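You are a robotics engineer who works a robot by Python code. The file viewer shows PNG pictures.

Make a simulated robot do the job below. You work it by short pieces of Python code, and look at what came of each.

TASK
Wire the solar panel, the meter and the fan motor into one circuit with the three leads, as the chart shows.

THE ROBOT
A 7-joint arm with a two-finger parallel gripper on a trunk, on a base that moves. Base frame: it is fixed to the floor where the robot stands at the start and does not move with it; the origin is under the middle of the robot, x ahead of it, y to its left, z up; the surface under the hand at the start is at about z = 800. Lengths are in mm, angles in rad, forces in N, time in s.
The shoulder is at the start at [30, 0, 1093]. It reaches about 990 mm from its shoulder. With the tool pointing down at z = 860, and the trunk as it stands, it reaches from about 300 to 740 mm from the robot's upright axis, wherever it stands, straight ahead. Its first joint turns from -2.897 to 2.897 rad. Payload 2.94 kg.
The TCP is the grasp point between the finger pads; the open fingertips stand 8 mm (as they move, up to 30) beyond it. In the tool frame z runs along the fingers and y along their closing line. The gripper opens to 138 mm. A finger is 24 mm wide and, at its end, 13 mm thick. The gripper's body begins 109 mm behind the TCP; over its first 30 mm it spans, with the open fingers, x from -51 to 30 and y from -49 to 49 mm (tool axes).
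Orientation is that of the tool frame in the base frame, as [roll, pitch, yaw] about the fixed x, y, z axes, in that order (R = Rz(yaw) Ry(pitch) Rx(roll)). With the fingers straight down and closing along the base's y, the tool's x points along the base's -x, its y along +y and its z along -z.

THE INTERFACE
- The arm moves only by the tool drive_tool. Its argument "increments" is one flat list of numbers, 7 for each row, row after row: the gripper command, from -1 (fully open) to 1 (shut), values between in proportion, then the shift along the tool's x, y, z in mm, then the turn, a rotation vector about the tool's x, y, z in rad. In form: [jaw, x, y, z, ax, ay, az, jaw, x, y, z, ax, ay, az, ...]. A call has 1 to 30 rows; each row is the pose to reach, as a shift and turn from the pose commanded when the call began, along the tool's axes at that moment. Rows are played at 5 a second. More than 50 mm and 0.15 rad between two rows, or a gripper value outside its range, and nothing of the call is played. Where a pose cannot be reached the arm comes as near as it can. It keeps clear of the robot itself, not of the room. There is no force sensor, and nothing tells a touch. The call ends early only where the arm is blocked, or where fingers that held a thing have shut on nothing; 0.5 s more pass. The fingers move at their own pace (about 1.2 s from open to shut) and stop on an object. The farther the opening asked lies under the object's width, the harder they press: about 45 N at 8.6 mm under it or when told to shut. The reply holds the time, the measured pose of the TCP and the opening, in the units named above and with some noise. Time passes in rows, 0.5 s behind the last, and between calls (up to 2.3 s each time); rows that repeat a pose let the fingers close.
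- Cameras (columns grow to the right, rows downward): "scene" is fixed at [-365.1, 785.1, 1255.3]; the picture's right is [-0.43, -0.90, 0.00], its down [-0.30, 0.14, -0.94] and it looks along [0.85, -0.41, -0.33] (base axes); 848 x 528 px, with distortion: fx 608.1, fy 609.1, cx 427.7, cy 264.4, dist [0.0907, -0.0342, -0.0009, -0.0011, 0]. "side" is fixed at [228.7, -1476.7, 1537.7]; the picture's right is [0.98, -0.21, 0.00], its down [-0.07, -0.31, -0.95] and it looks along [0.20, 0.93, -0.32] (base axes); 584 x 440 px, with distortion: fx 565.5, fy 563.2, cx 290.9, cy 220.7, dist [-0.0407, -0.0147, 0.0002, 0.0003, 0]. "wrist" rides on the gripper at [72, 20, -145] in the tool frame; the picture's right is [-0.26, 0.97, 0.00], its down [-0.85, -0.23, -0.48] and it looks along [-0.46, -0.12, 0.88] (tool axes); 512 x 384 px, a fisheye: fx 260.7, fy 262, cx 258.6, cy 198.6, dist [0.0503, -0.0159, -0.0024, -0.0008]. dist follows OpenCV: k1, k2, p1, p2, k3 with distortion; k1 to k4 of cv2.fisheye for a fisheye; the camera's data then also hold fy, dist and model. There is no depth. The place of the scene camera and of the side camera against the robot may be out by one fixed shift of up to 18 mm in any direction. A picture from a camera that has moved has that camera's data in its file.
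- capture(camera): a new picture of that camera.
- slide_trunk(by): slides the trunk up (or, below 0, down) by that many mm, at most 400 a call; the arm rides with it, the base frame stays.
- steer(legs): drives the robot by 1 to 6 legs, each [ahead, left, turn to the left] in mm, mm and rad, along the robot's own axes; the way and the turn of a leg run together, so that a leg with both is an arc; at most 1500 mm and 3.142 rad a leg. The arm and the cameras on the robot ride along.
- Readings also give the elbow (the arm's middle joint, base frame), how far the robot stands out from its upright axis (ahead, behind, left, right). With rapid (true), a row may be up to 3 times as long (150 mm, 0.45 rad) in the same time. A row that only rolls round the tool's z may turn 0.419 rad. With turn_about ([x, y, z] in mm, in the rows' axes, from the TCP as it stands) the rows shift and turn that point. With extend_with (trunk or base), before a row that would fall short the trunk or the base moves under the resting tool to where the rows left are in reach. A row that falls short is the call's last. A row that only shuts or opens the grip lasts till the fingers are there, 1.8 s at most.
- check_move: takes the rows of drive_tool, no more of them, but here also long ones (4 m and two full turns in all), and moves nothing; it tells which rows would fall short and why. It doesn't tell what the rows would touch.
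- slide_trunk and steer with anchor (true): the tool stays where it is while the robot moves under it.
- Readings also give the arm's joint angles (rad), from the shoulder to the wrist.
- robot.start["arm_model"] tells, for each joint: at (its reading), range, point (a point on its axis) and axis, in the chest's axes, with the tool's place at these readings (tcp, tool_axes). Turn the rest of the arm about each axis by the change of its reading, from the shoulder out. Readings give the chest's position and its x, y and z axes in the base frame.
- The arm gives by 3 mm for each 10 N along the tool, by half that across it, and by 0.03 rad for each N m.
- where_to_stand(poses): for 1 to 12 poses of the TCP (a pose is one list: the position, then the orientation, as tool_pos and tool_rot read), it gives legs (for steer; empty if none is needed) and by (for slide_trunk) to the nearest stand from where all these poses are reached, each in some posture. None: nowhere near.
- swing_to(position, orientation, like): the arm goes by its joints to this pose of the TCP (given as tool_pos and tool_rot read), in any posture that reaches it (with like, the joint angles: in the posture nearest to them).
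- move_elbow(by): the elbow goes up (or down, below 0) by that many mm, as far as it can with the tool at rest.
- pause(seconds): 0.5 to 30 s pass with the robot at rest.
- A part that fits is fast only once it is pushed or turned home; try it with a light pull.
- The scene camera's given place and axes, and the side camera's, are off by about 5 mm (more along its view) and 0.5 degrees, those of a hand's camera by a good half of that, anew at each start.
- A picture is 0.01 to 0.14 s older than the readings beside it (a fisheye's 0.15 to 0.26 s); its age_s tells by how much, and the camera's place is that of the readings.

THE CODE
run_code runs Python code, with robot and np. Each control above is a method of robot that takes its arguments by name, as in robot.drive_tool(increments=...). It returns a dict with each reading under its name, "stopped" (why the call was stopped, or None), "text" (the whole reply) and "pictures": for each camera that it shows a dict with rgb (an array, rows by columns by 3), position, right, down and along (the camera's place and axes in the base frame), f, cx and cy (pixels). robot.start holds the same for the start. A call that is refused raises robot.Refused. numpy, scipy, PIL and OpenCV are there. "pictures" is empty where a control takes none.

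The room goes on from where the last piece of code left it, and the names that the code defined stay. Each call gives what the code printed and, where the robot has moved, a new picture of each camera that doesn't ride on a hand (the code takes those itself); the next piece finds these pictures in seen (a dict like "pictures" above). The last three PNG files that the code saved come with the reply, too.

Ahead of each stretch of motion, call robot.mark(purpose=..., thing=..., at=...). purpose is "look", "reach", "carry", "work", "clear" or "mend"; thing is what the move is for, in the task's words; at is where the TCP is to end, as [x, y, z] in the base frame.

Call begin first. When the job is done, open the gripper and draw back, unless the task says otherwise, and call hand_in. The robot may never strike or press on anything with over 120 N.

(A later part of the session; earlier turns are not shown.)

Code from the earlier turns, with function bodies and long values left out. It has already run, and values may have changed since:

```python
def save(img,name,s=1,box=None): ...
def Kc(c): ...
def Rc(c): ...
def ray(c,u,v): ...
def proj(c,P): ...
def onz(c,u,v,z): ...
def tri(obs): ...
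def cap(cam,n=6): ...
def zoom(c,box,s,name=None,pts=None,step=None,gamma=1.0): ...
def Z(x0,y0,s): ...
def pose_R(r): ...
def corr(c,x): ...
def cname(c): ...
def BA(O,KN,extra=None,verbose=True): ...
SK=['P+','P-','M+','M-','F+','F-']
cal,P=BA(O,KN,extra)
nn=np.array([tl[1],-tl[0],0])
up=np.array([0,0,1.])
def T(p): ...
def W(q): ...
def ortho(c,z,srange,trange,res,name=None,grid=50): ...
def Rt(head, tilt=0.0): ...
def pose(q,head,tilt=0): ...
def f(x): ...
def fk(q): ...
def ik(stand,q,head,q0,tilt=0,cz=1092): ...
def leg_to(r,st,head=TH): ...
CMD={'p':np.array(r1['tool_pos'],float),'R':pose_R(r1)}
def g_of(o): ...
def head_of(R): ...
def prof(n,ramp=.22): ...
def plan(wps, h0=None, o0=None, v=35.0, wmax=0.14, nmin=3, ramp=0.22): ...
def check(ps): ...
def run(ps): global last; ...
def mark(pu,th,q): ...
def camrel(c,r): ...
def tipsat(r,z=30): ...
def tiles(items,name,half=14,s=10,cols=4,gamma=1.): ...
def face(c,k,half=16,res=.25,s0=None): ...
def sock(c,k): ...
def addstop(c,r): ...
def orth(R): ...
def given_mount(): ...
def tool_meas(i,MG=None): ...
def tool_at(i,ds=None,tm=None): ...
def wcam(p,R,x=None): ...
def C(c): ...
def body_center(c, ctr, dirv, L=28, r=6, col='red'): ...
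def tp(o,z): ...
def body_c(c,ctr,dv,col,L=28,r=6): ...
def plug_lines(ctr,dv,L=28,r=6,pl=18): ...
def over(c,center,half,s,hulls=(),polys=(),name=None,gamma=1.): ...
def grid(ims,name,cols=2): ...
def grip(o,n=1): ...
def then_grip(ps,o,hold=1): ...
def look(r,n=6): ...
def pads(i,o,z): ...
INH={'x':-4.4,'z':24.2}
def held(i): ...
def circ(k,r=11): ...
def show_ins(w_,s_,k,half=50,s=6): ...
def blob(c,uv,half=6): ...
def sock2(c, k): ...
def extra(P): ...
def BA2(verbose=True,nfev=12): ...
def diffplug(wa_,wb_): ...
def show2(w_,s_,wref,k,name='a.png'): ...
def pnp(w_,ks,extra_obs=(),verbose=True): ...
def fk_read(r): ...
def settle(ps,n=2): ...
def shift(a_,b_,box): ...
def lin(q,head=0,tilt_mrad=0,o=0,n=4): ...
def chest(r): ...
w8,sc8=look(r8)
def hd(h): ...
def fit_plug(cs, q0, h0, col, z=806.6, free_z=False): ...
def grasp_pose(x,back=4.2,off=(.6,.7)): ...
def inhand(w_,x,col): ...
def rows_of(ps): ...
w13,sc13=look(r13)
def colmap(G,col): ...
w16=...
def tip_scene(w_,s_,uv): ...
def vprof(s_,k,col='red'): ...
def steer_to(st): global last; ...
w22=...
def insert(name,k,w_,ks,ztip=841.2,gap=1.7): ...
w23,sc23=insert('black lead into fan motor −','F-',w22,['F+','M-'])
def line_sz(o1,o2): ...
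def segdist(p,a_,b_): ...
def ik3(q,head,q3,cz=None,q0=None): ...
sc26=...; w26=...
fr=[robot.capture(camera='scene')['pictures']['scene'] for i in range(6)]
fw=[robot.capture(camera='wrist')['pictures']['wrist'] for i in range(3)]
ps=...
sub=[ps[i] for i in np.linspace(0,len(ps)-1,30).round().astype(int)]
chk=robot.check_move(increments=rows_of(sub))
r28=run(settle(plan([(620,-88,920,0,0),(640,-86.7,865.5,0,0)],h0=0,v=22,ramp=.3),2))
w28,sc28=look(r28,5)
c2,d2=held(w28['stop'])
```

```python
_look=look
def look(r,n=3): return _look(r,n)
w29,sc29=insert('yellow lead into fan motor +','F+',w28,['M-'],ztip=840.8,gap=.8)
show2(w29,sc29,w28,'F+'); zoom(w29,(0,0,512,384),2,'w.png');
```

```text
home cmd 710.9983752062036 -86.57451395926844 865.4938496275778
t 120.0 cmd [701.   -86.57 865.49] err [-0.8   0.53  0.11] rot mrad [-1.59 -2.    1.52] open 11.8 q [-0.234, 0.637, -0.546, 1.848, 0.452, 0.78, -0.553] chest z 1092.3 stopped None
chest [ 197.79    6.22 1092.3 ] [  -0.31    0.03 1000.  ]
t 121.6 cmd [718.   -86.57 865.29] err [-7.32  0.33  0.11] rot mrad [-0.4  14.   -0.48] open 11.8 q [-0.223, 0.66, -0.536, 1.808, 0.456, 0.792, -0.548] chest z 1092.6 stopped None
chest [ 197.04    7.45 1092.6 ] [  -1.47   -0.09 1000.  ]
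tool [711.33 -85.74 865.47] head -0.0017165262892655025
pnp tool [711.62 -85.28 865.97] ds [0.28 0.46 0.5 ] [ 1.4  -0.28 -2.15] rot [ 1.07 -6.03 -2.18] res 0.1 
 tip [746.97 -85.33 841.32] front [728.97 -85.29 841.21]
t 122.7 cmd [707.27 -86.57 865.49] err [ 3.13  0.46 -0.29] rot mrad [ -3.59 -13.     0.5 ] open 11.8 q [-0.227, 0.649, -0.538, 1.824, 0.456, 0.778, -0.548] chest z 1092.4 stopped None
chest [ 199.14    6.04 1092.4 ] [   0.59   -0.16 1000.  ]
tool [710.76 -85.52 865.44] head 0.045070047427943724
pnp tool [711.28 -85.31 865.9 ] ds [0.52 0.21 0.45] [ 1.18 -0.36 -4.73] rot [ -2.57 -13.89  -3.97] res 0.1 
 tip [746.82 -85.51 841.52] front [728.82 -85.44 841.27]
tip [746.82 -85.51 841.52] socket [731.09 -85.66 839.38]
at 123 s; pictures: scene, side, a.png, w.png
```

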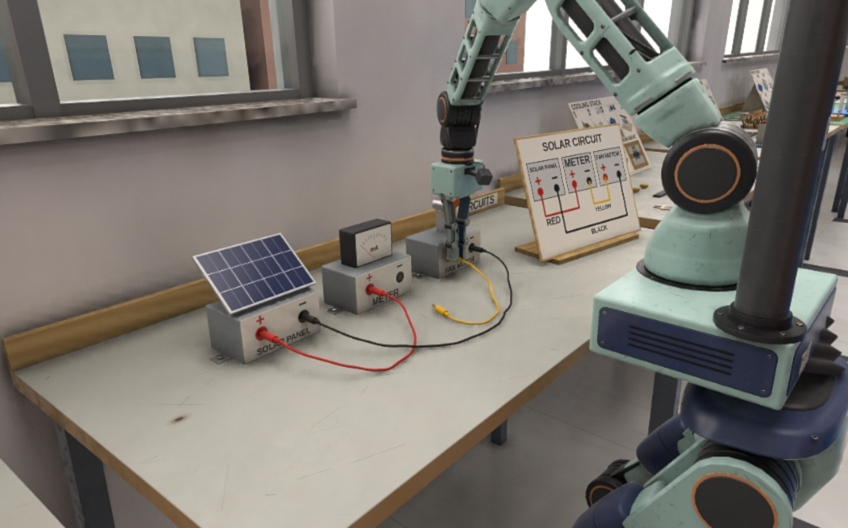

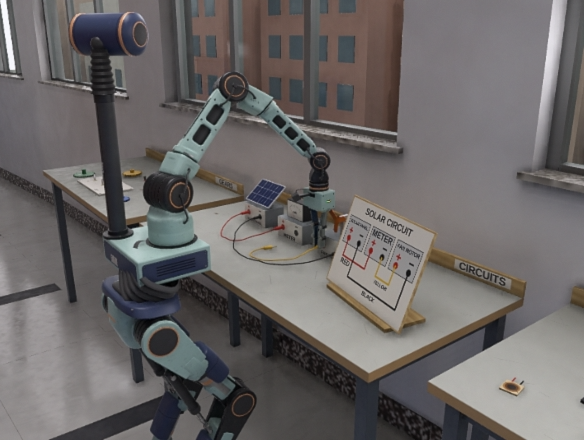

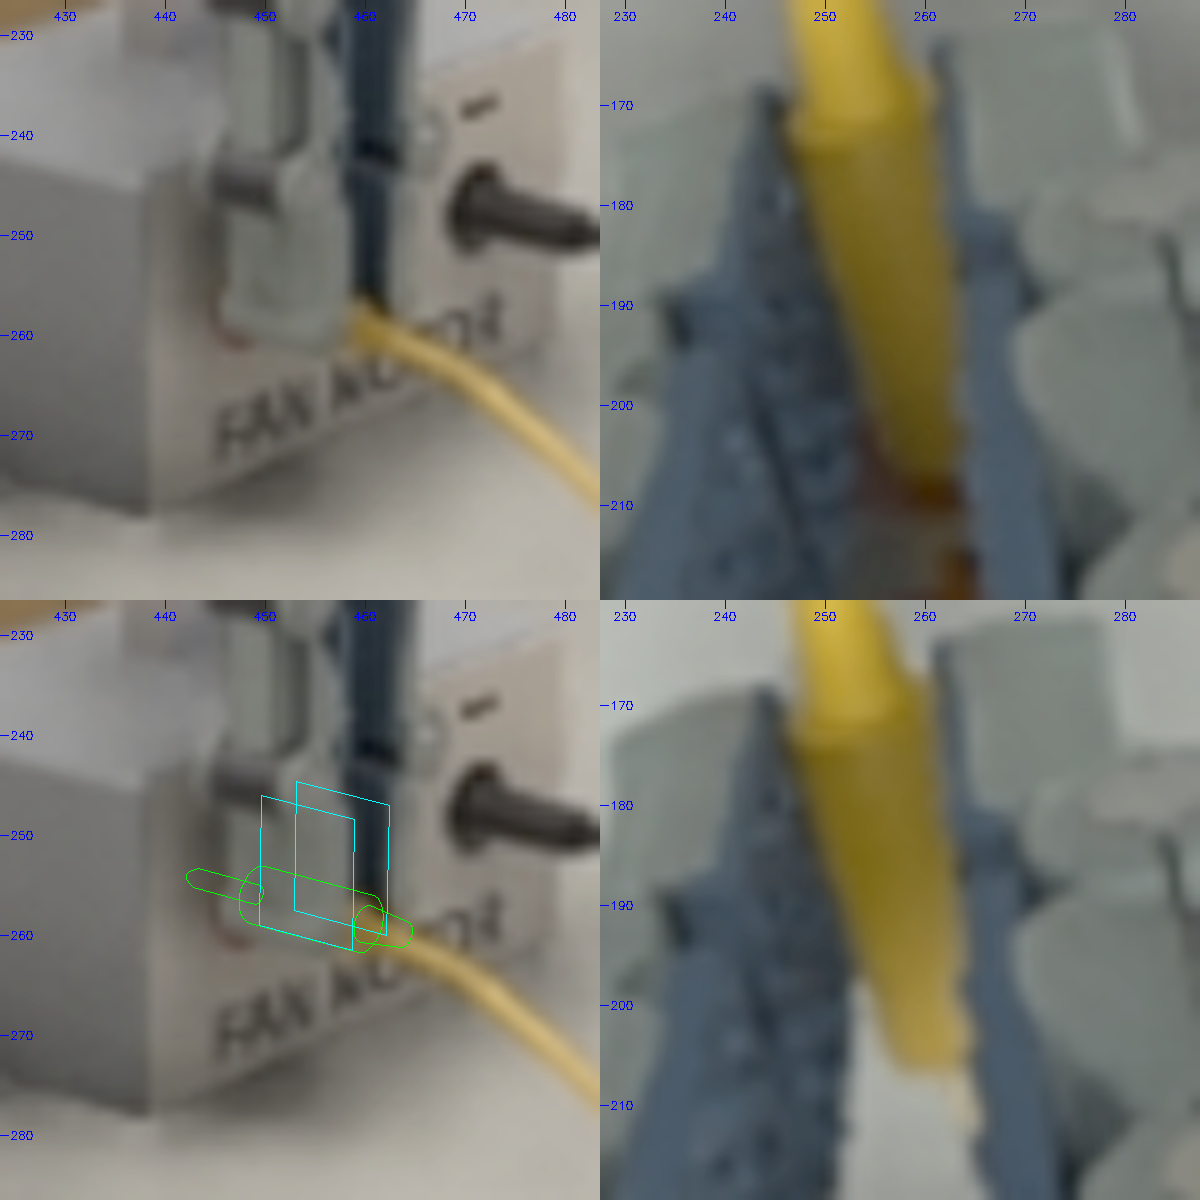

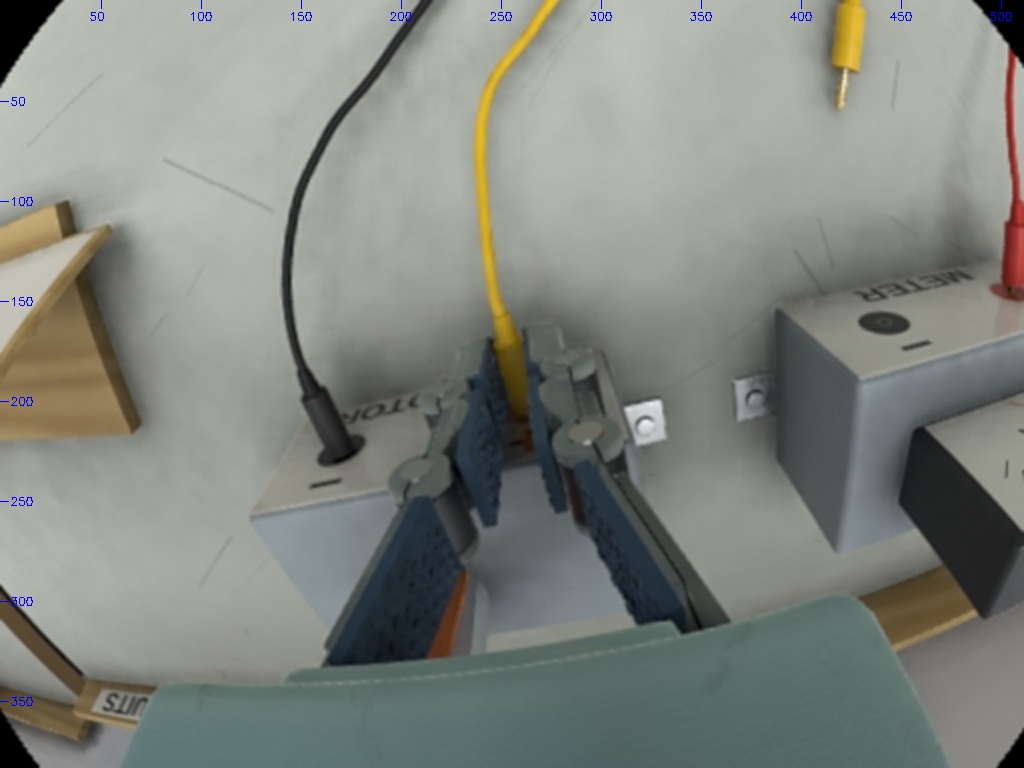

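```python
q=T(onz(C(w29),424,18,806.6)); q2=T(onz(C(w29),420,54,806.6))
x=fit_plug([w29,sc29],q,np.degrees(np.arctan2(*(q2-q)[1::-1])),'yellow'); print(q,q2,x); xY2=x.copy()
c0=T(CMD['p']); g=grasp_pose(xY2,4.4,(1,.8))
mark('clear','yellow lead in fan motor +',(692,-82,905))
r=run(lin((709.5,c0[1],c0[2]),0,0,30,2))
mark('reach','yellow lead, free plug',(g[0],g[1],831))
r30=run(settle(plan([(692,-82,903,0,32),(g[0]+25,g[1]-35,905,x[2]*.8,36),(g[0],g[1],868,x[2],36)],h0=0,o0=30,v=28,ramp=.3),2)); w30,sc30=look(r30); pnp(w30,['M-'])
x=fit_plug([w30],xY2[:2],xY2[2],'yellow'); print(x); ctr=W([x[0],x[1],806.6]); c_=P['F+']-nn*15
grid([over(c,ctr,35,8,plug_lines(ctr,hd(x[2]))) for c in (sc30,w30)]+[over(w30,c_,20,14,gamma=.8),over(w30,c_,20,14,plug_lines(c_,nn),[circ('F+')],gamma=.8)],'a.png')
zoom(w30,(0,0,512,384),2,'w.png');
```

```text
[618.36  79.08 806.6 ] [648.27  69.31 806.6 ] [618.51  79.38 -19.72]
t 123.5 cmd [709.5  -86.57 865.49] err [ 1.11  0.91 -0.09] rot mrad [-2.59 -2.   -0.48] open 29.4 q [-0.225, 0.658, -0.538, 1.808, 0.45, 0.798, -0.539] chest z 1092.4 stopped None
t 126.5 cmd [613.36  80.06 868.  ] err [0.04 1.05 0.9 ] rot mrad [-6.35 -4.1   0.76] open 34.4 q [-0.754, 0.468, -0.646, 2.162, 0.459, 0.642, 0.129] chest z 1092.6 stopped None
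tool [613.7   81.1  868.36] head -19.69531556586788
pnp tool [614.3   80.8  869.09] ds [ 0.6  -0.3   0.73] [-0.33 -1.65 -1.63] rot [  -5.12   -6.93 -345.4 ] res 0.1 
 tip [647.57  68.73 844.5 ] front [630.63  74.82 844.36]
[618.45  79.69 -19.38]
at 127 s; pictures: scene, side, a.png, w.png
```

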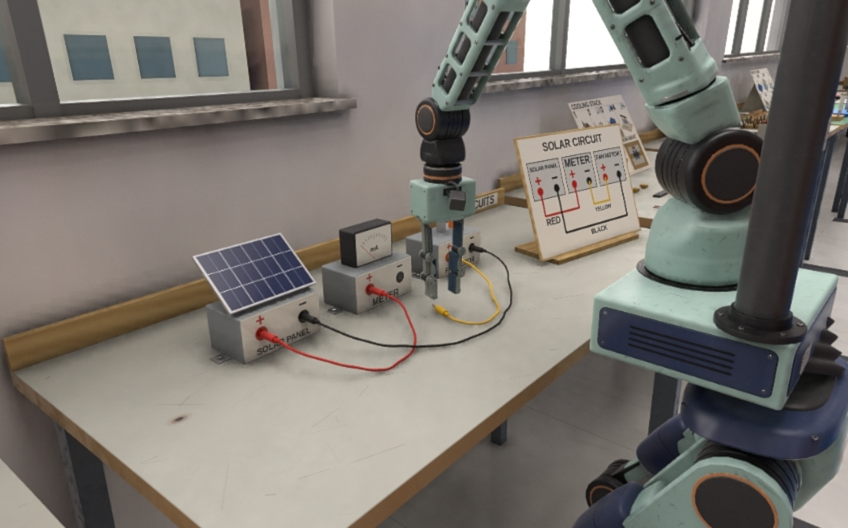

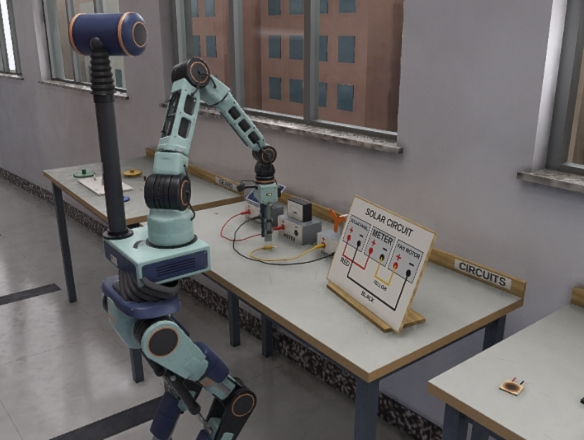

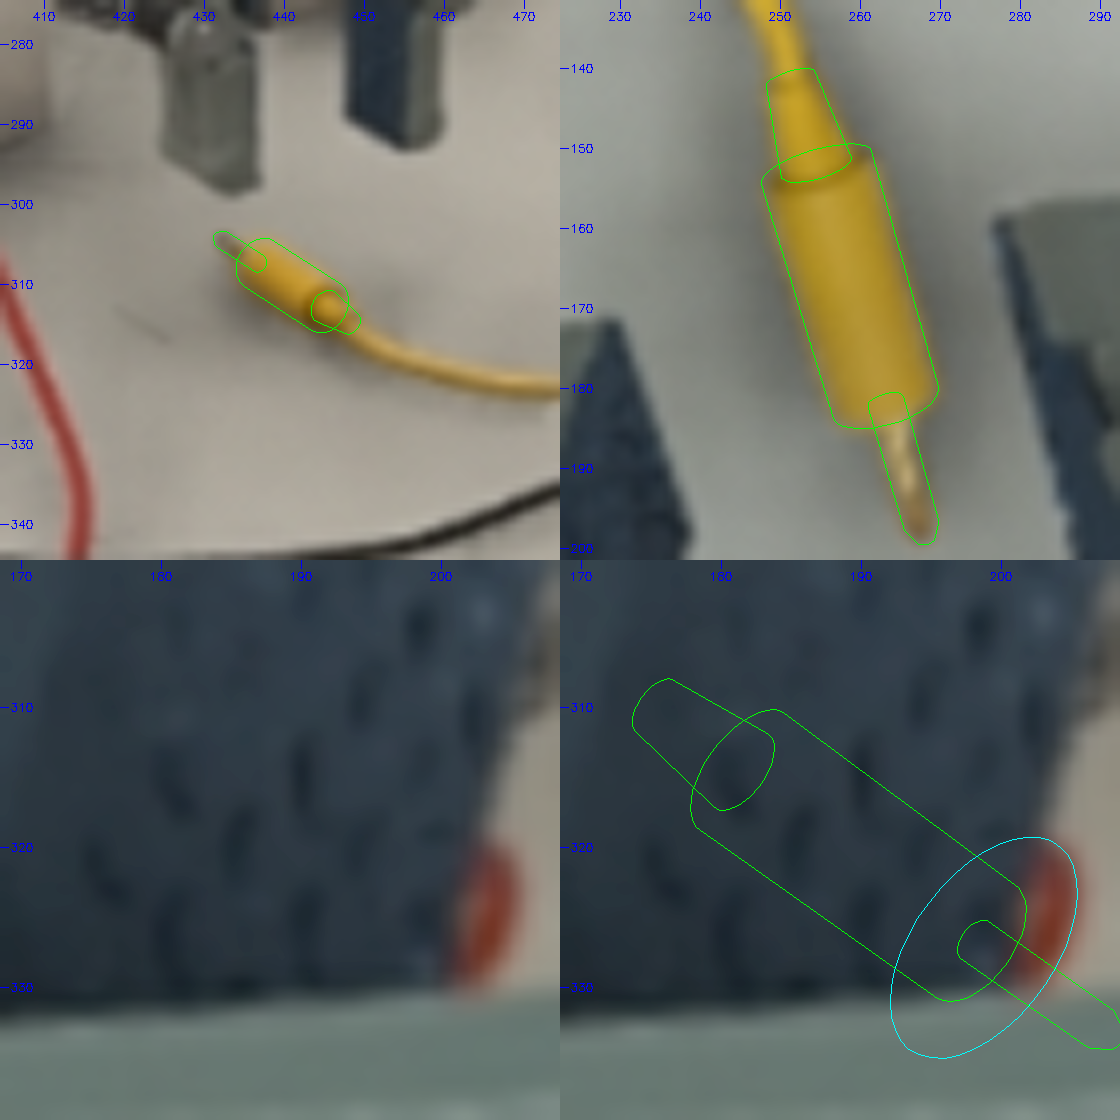

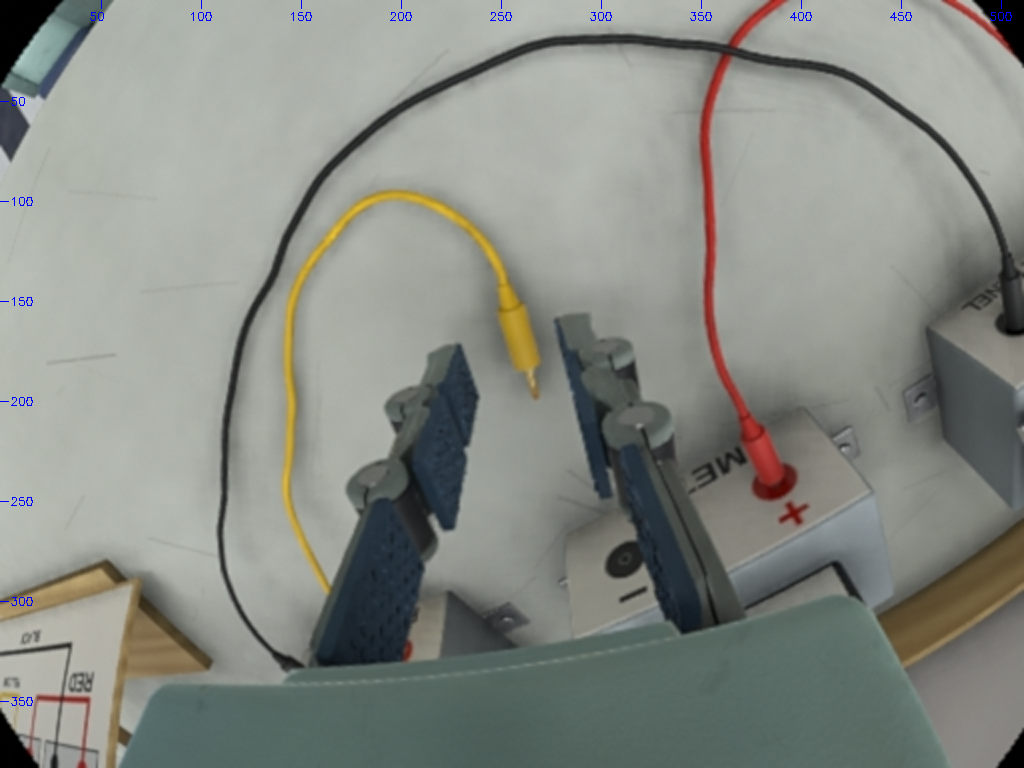

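```python
xY2=x.copy(); g=grasp_pose(xY2,4.4,(.9,.7))
r31=run(then_grip(plan([(g[0],g[1],831.2,xY2[2],30)],h0=-20,o0=36,v=14),0)); w31,sc31=look(r31)
q=inhand(w31,xY2,'yellow'); INH.update(x=q[0],z=q[2]); c_,d_=held(w31['stop'])
if 9<r31['opening']<14:
    mark('carry','yellow lead to meter −',(711,64.5,865))
    r32=run(settle(plan([(619,76,852,-13,0),(640,63.6,865,0,0)],h0=-20,v=14,wmax=.1,ramp=.3),2)); w32,sc32=look(r32,5)
    pnp(w32,['M-'])
    show_ins(w32,sc32,'M-',62,5); zoom(w32,(0,0,512,384),2.4,'w.png'); c2,d2=held(w32['stop'])
    grid([over(w32,c2,30,10,gamma=.8),over(w32,c2,30,10,plug_lines(c2,d2),gamma=.8),over(sc32,c2+d2*15,20,15,gamma=.8),over(sc32,c2+d2*15,20,15,plug_lines(c2,d2),gamma=.8)],'b.png')
```

```text
t 128.6 cmd [613.4   80.45 831.2 ] err [1.89 0.45 0.8 ] rot mrad [-7.92 -5.71  4.82] open 11.9 q [-0.681, 0.55, -0.559, 2.169, 0.539, 0.553, 0.054] chest z 1092.6 stopped None
tool [614.53  81.21 832.04] head -19.134731018412285
in hand [-4.01 -0.03 25.28]
t 130.3 cmd [640.   63.6 865. ] err [1.88 0.68 1.1 ] rot mrad [-1.6  -4.   -1.48] open 11.9 q [-0.586, 0.499, -0.525, 2.08, 0.403, 0.654, -0.209] chest z 1092.6 stopped None
tool [642.37  64.4  865.93] head -0.0349437105819974
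pnp tool [641.89  64.16 865.5 ] ds [-0.47 -0.25 -0.43] [-0.11  0.8  -1.39] rot [-0.95 -4.23 -2.  ] res 0.1 
 tip [678.01  64.06 840.38] front [660.01  64.1  840.31]
tip [678.01  64.06 840.38] socket [731.02  64.54 839.37]
at 130 s; pictures: scene, side, a.png, w.png, b.png
```

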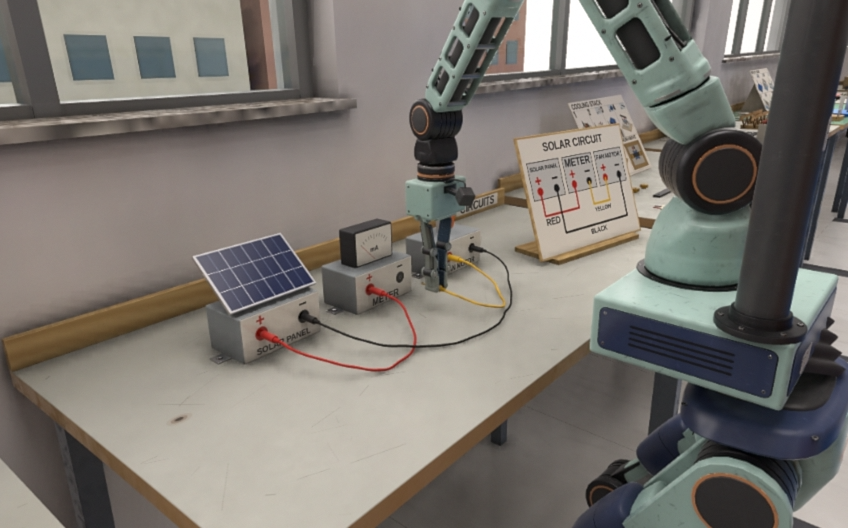

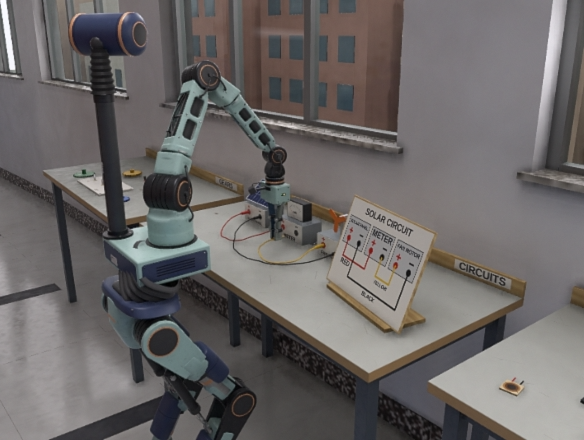

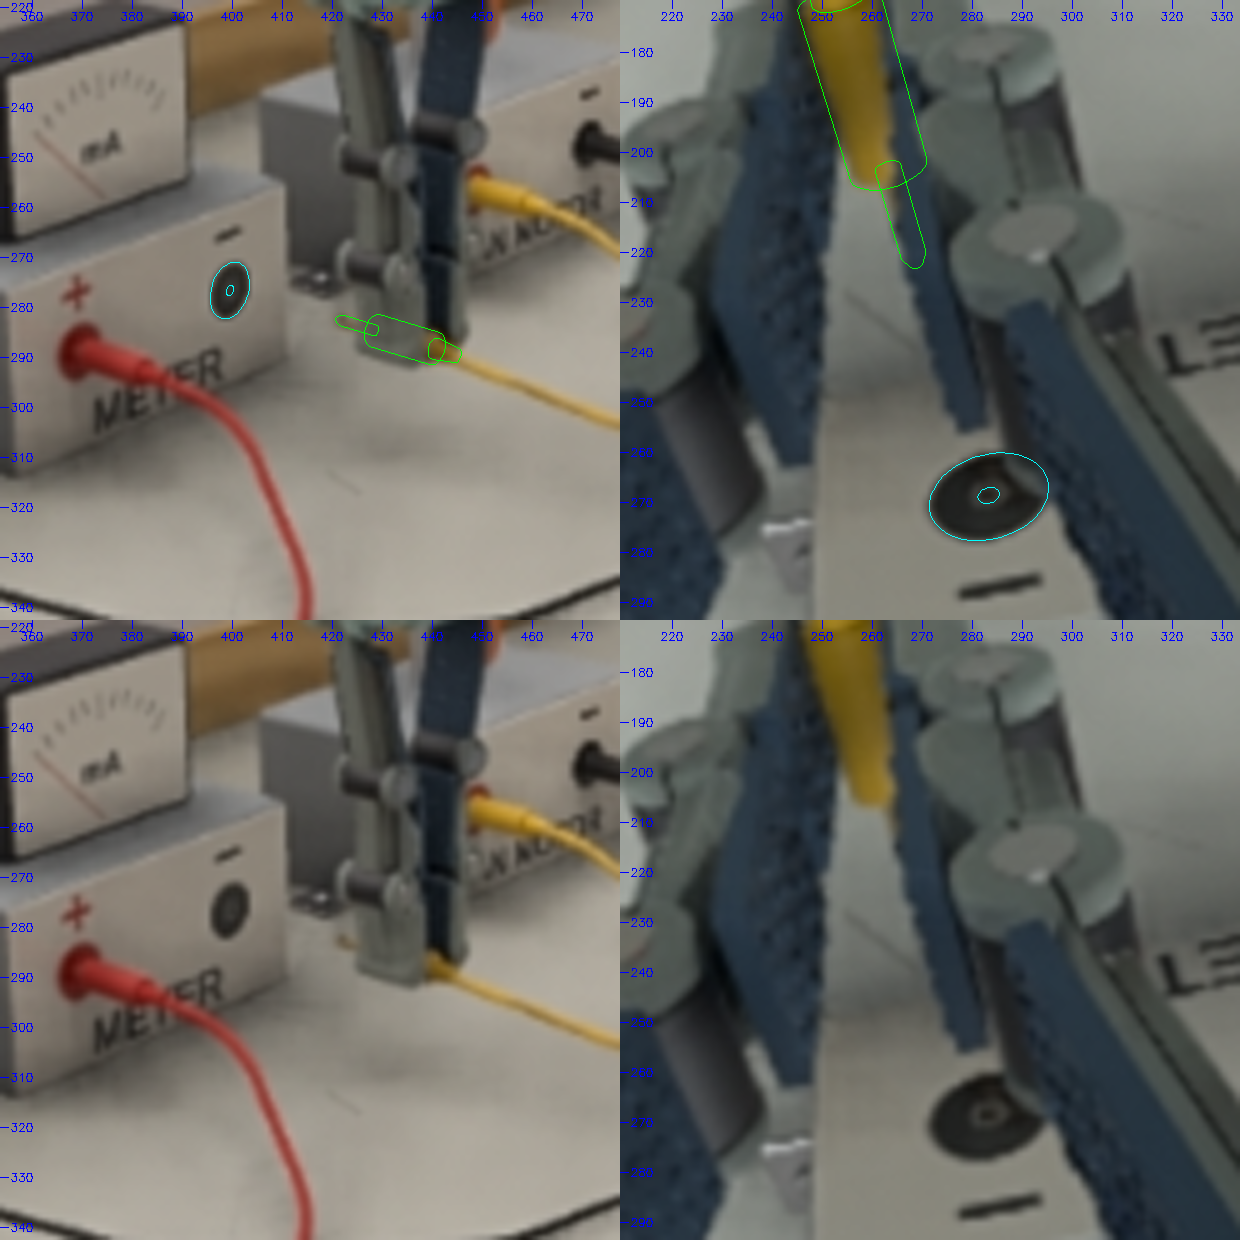

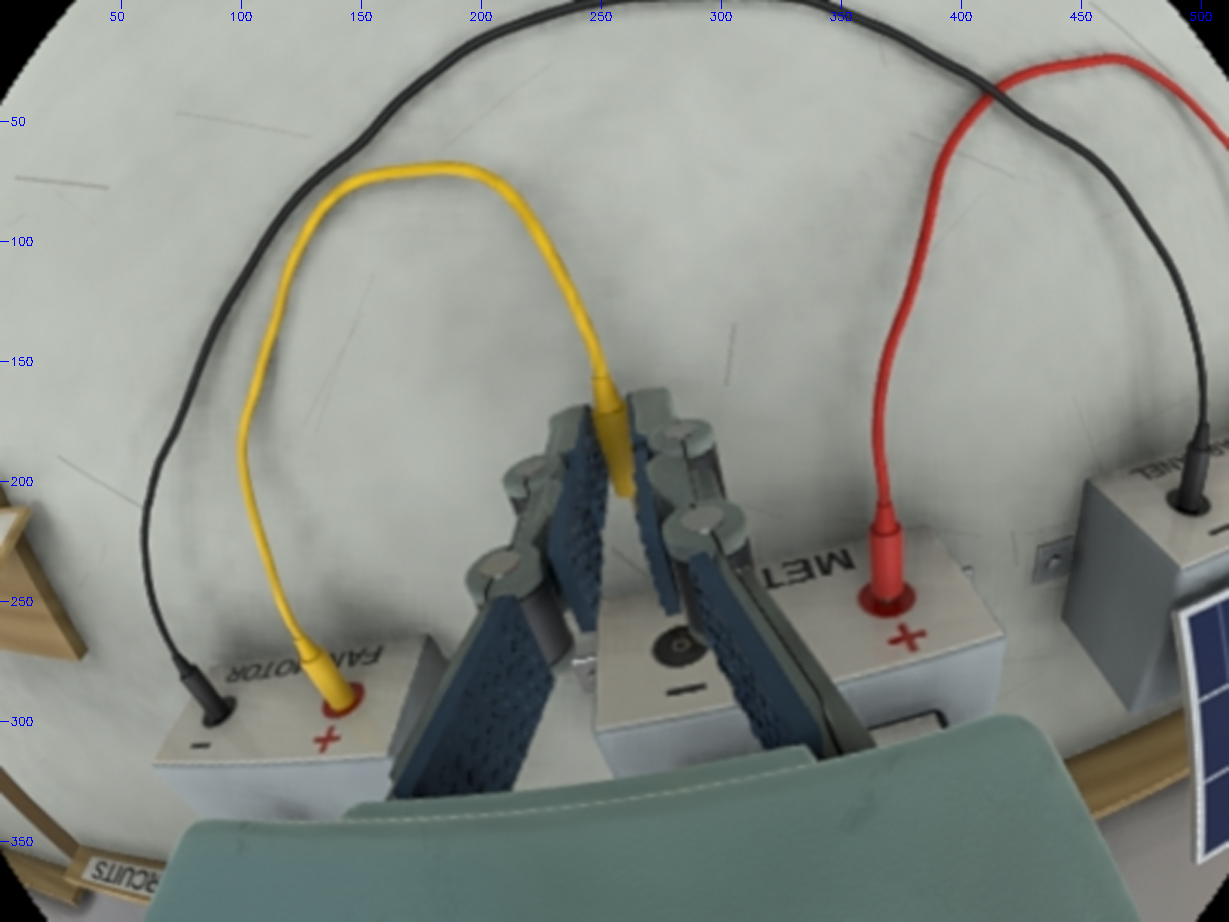

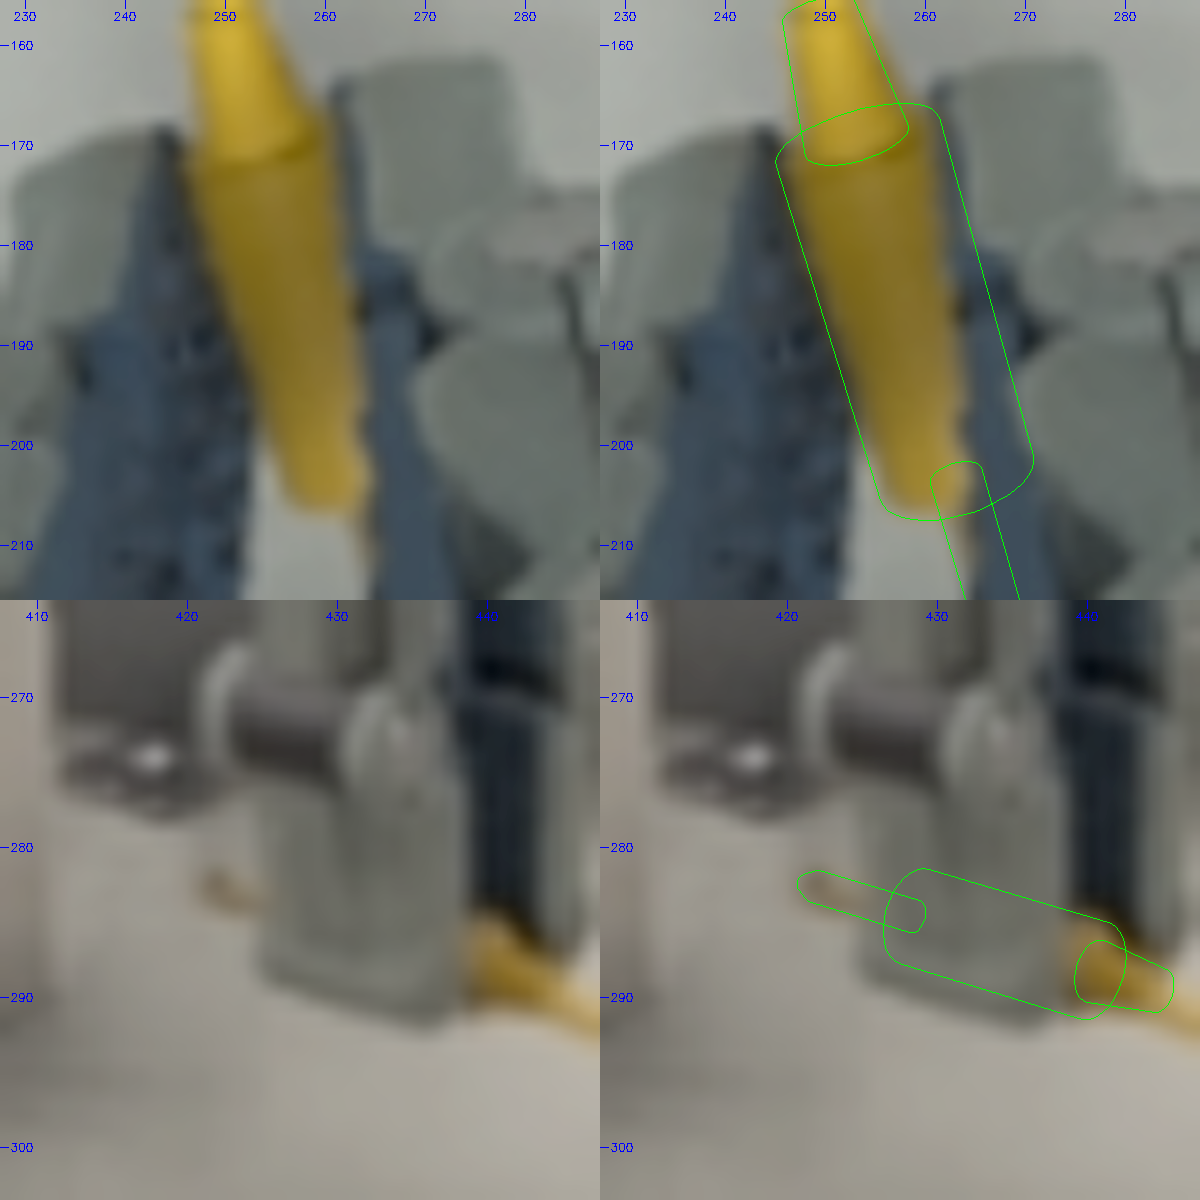

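```python
for k in SK: P['g'+k]=P[k]+up*22.3
_sock2=sock2
def sock2(c,k):
    if k[0]!='g': return _sock2(c,k)
    im,Q=face(c,k,10); G=im[...,1].astype(float); bg=np.percentile(G,70); wt=np.clip(bg-G-.3*(bg-G.min()),0,None)
    q=(Q*wt[...,None]).sum((0,1))/wt.sum(); return proj(C(c),W(q)),q,10.9,50
for c,k in [(w22,'gF+'),(w23,'gF+'),(w8,'gM+'),(w8,'gP-'),(w13,'gP-'),(w13,'gF+'),(w13,'gM-'),(w32,'gM+'),(w32,'gF+'),(w32,'gF-'),(w16,'gP+'),(w16,'gM+')]: print(k,sock2(c,k)[1]-T(P[k]))
pnp(w32,['M-','gM+','gF+'])
INH.update(x=-3.6)
w33,sc33=insert('yellow lead into meter −','M-',w32,['gM+','gF+'],ztip=840.5,gap=1.0)
show2(w33,sc33,w32,'M-'); zoom(w33,(0,0,512,384),2.4,'w.png');
```

```text
gF+ [-0.    0.01 -0.03]
gF+ [ 0.   -0.07 -0.1 ]
gM+ [-0.   -0.17 -0.26]
gP- [-0.   -0.03 -0.35]
gP- [ 0.   -0.21  0.19]
gF+ [0.   0.4  0.39]
gM- [0.   0.25 0.27]
gM+ [ 0.   -0.3  -0.38]
gF+ [-0.    0.55  0.03]
gF- [0.   0.98 0.2 ]
gP+ [-0.   -0.27 -0.27]
gM+ [-0.   -0.12 -0.19]
pnp tool [641.33  64.3  866.2 ] ds [-1.03 -0.1   0.27] [ 1.01  0.9  -1.98] rot [ 0.16 -4.13 -2.59] res 0.5 
 tip [677.45  64.21 841.07] front [659.45  64.26 841.  ]
home cmd 710.9783802602085 63.92277044597763 864.9294220790902
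t 132.8 cmd [700.98  63.92 864.93] err [-0.47 -0.2   0.37] rot mrad [-2.59 -3.   -1.48] open 11.9 q [-0.538, 0.625, -0.525, 1.868, 0.435, 0.764, -0.223] chest z 1092.8 stopped None
chest [ 197.73    5.37 1092.8 ] [  -0.27   -0.1  1000.  ]
t 134.5 cmd [717.98  63.92 864.73] err [-5.36 -0.92  0.17] rot mrad [-4.59 11.   -0.54] open 11.9 q [-0.524, 0.648, -0.52, 1.824, 0.433, 0.78, -0.222] chest z 1093.2 stopped None
chest [ 197.53    4.69 1093.2 ] [  -1.12   -0.04 1000.  ]
tool [712.22  63.97 864.94] head -0.02878567049893504
pnp tool [712.37  65.02 866.3 ] ds [0.15 1.05 1.37] [-0.2  -0.42 -2.02] rot [-4.93 -7.1  -2.54] res 0.2 
 tip [748.14  64.81 841.28] front [730.14  64.85 841.15]
t 135.6 cmd [708.71  63.92 864.93] err [ 3.73 -0.84 -0.13] rot mrad [ -3.62 -11.99  -4.5 ] open 11.9 q [-0.524, 0.641, -0.518, 1.834, 0.435, 0.771, -0.222] chest z 1093.2 stopped None
chest [ 199.3    5.2 1093.2] [   0.36   -0.17 1000.  ]
tool [712.44  64.06 865.13] head -0.25814548869112036
pnp tool [712.25  65.08 866.08] ds [-0.19  1.02  0.95] [ 0.04 -0.27 -1.83] rot [ -2.14 -11.46  -6.35] res 0.2 
 tip [748.14  64.8  841.21] front [730.14  64.91 841.01]
tip [748.14  64.8  841.21] socket [731.02  64.54 839.37]
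at 136 s; pictures: scene, side, a.png, w.png
```

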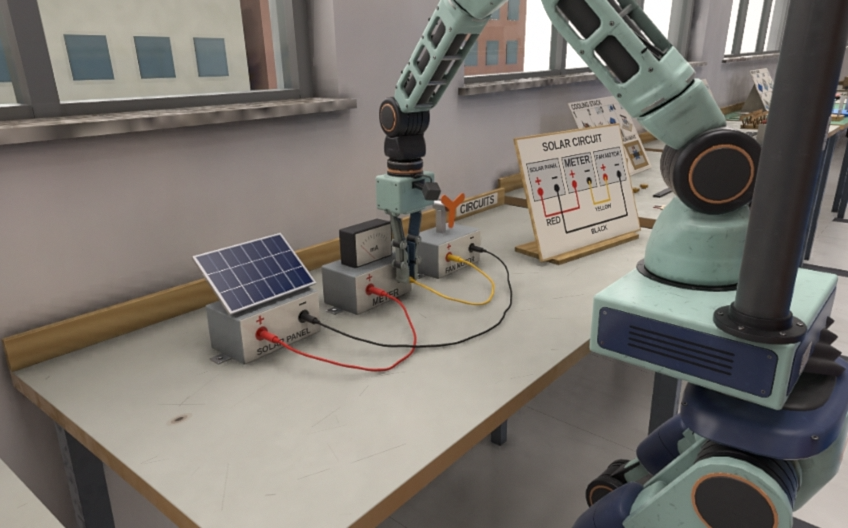

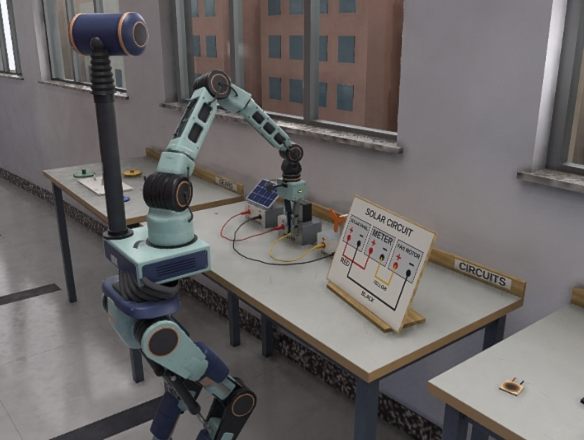

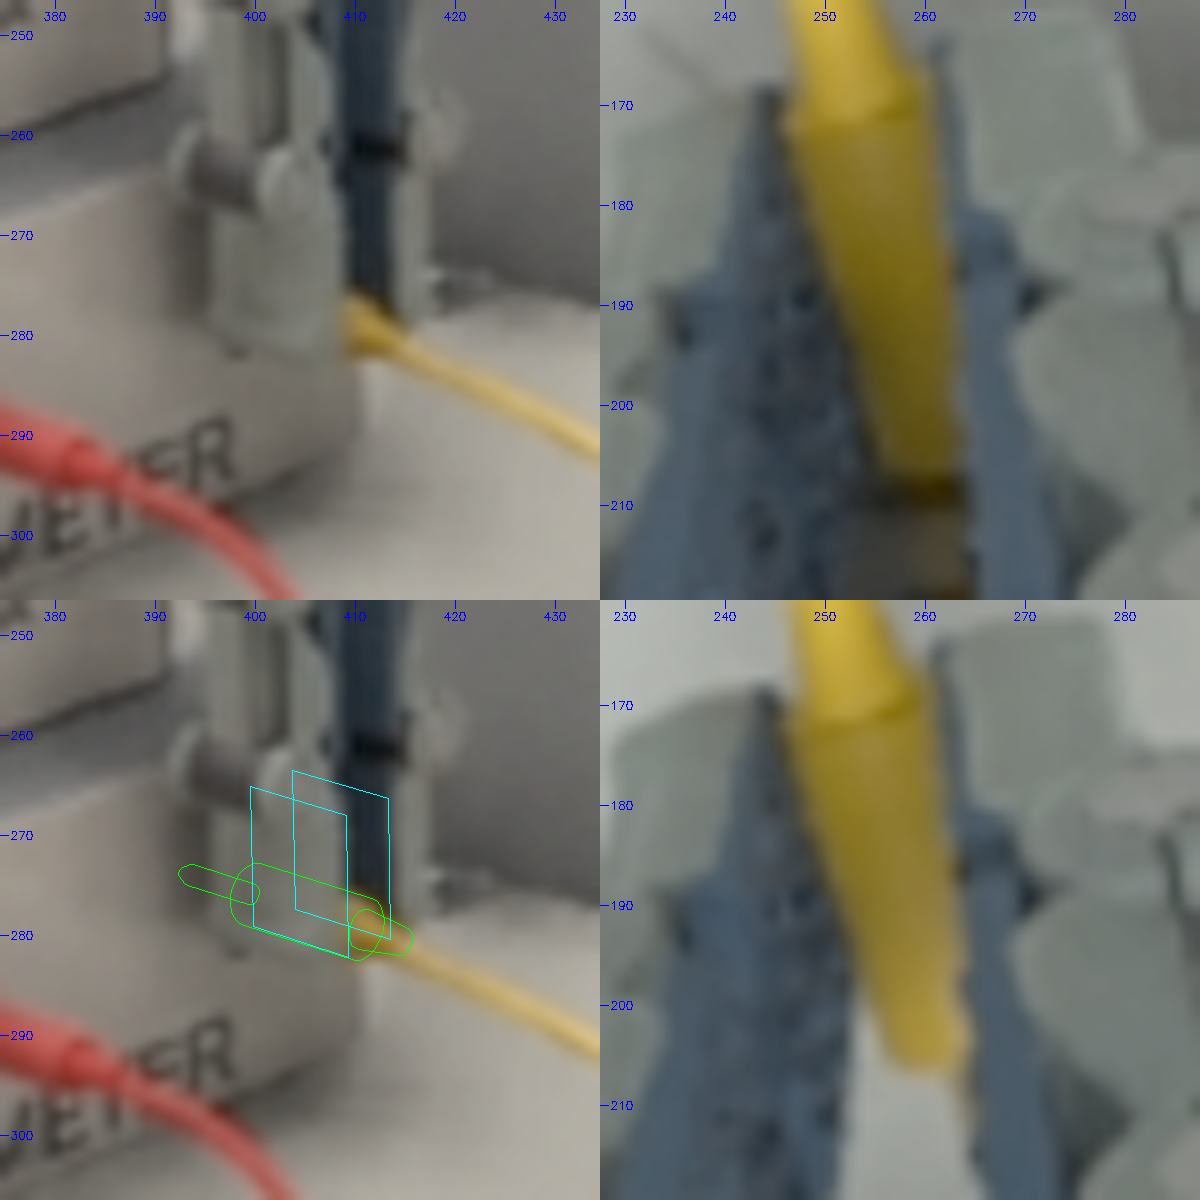

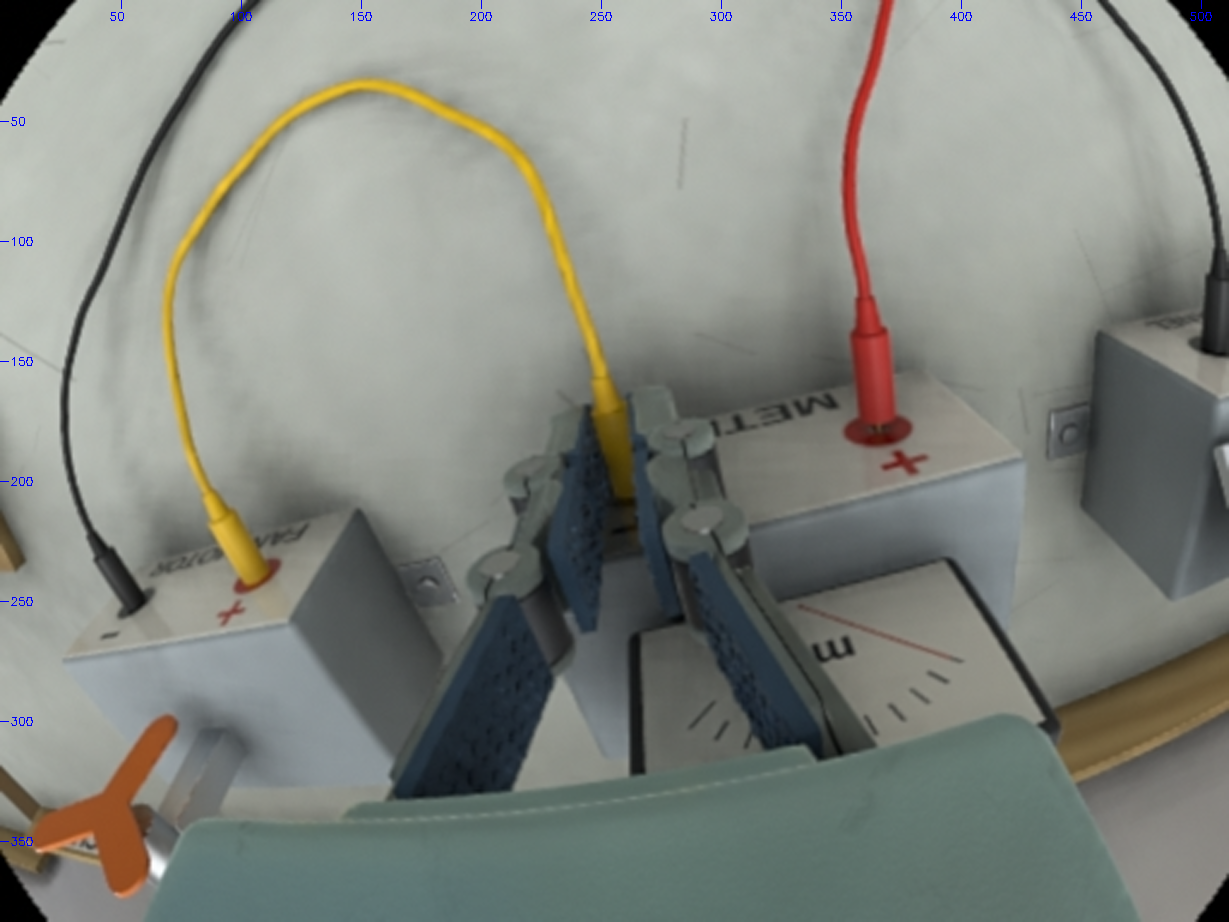

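```python
c0=T(CMD['p'])
mark('clear','yellow lead in meter −',(700,70,897))
r=run(lin((710.5,c0[1],c0[2]),0,0,30,2))
mark('mend','red lead in meter +, not fully home',(708,144.5,855))
r34=run(settle(plan([(702,69,893,0,30),(700,105,902,0,30),(705,140,892,0,30),(707.3,144.0,854.5,0,30)],h0=0,o0=30,v=20,ramp=.3),1)); w34,sc34=look(r34)
INH.update(x=-3.6,z=15.5); pnp(w34,['gM-','gP-','gF+'])
grid([over(w34,P['M+']-nn*15,30,10,gamma=.7),over(w34,P['M+']-nn*15,30,10,plug_lines(P['M+']-nn*18.8,nn),[circ('M+')],gamma=.7)],'a.png'); zoom(w34,(0,0,512,384),2.4,'w.png');
```

```text
t 136.9 cmd [710.5   63.92 864.93] err [ 0.97 -0.06  0.17] rot mrad [ -1.56 -11.     5.51] open 29.9 q [-0.524, 0.639, -0.517, 1.834, 0.433, 0.77, -0.227] chest z 1093.2 stopped None
t 139.4 cmd [707.3 144.  854.5] err [ 1.29  2.86 -0.9 ] rot mrad [ -1.56 -11.     5.51] open 29.9 q [-0.663, 0.684, -0.501, 1.787, 0.442, 0.775, -0.065] chest z 1092.7 stopped None
tool [708.6  146.57 854.06] head 0.3118246449266181
pnp tool [708.14 144.97 857.65] ds [-0.46 -1.6   3.59] [-1.04 -1.34 -1.39] rot [ -2.35 -11.24   4.05] res 0.4 
 tip [743.91 145.08 842.55] front [725.91 145.   842.35]
at 139 s; pictures: scene, side, a.png, w.png
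```

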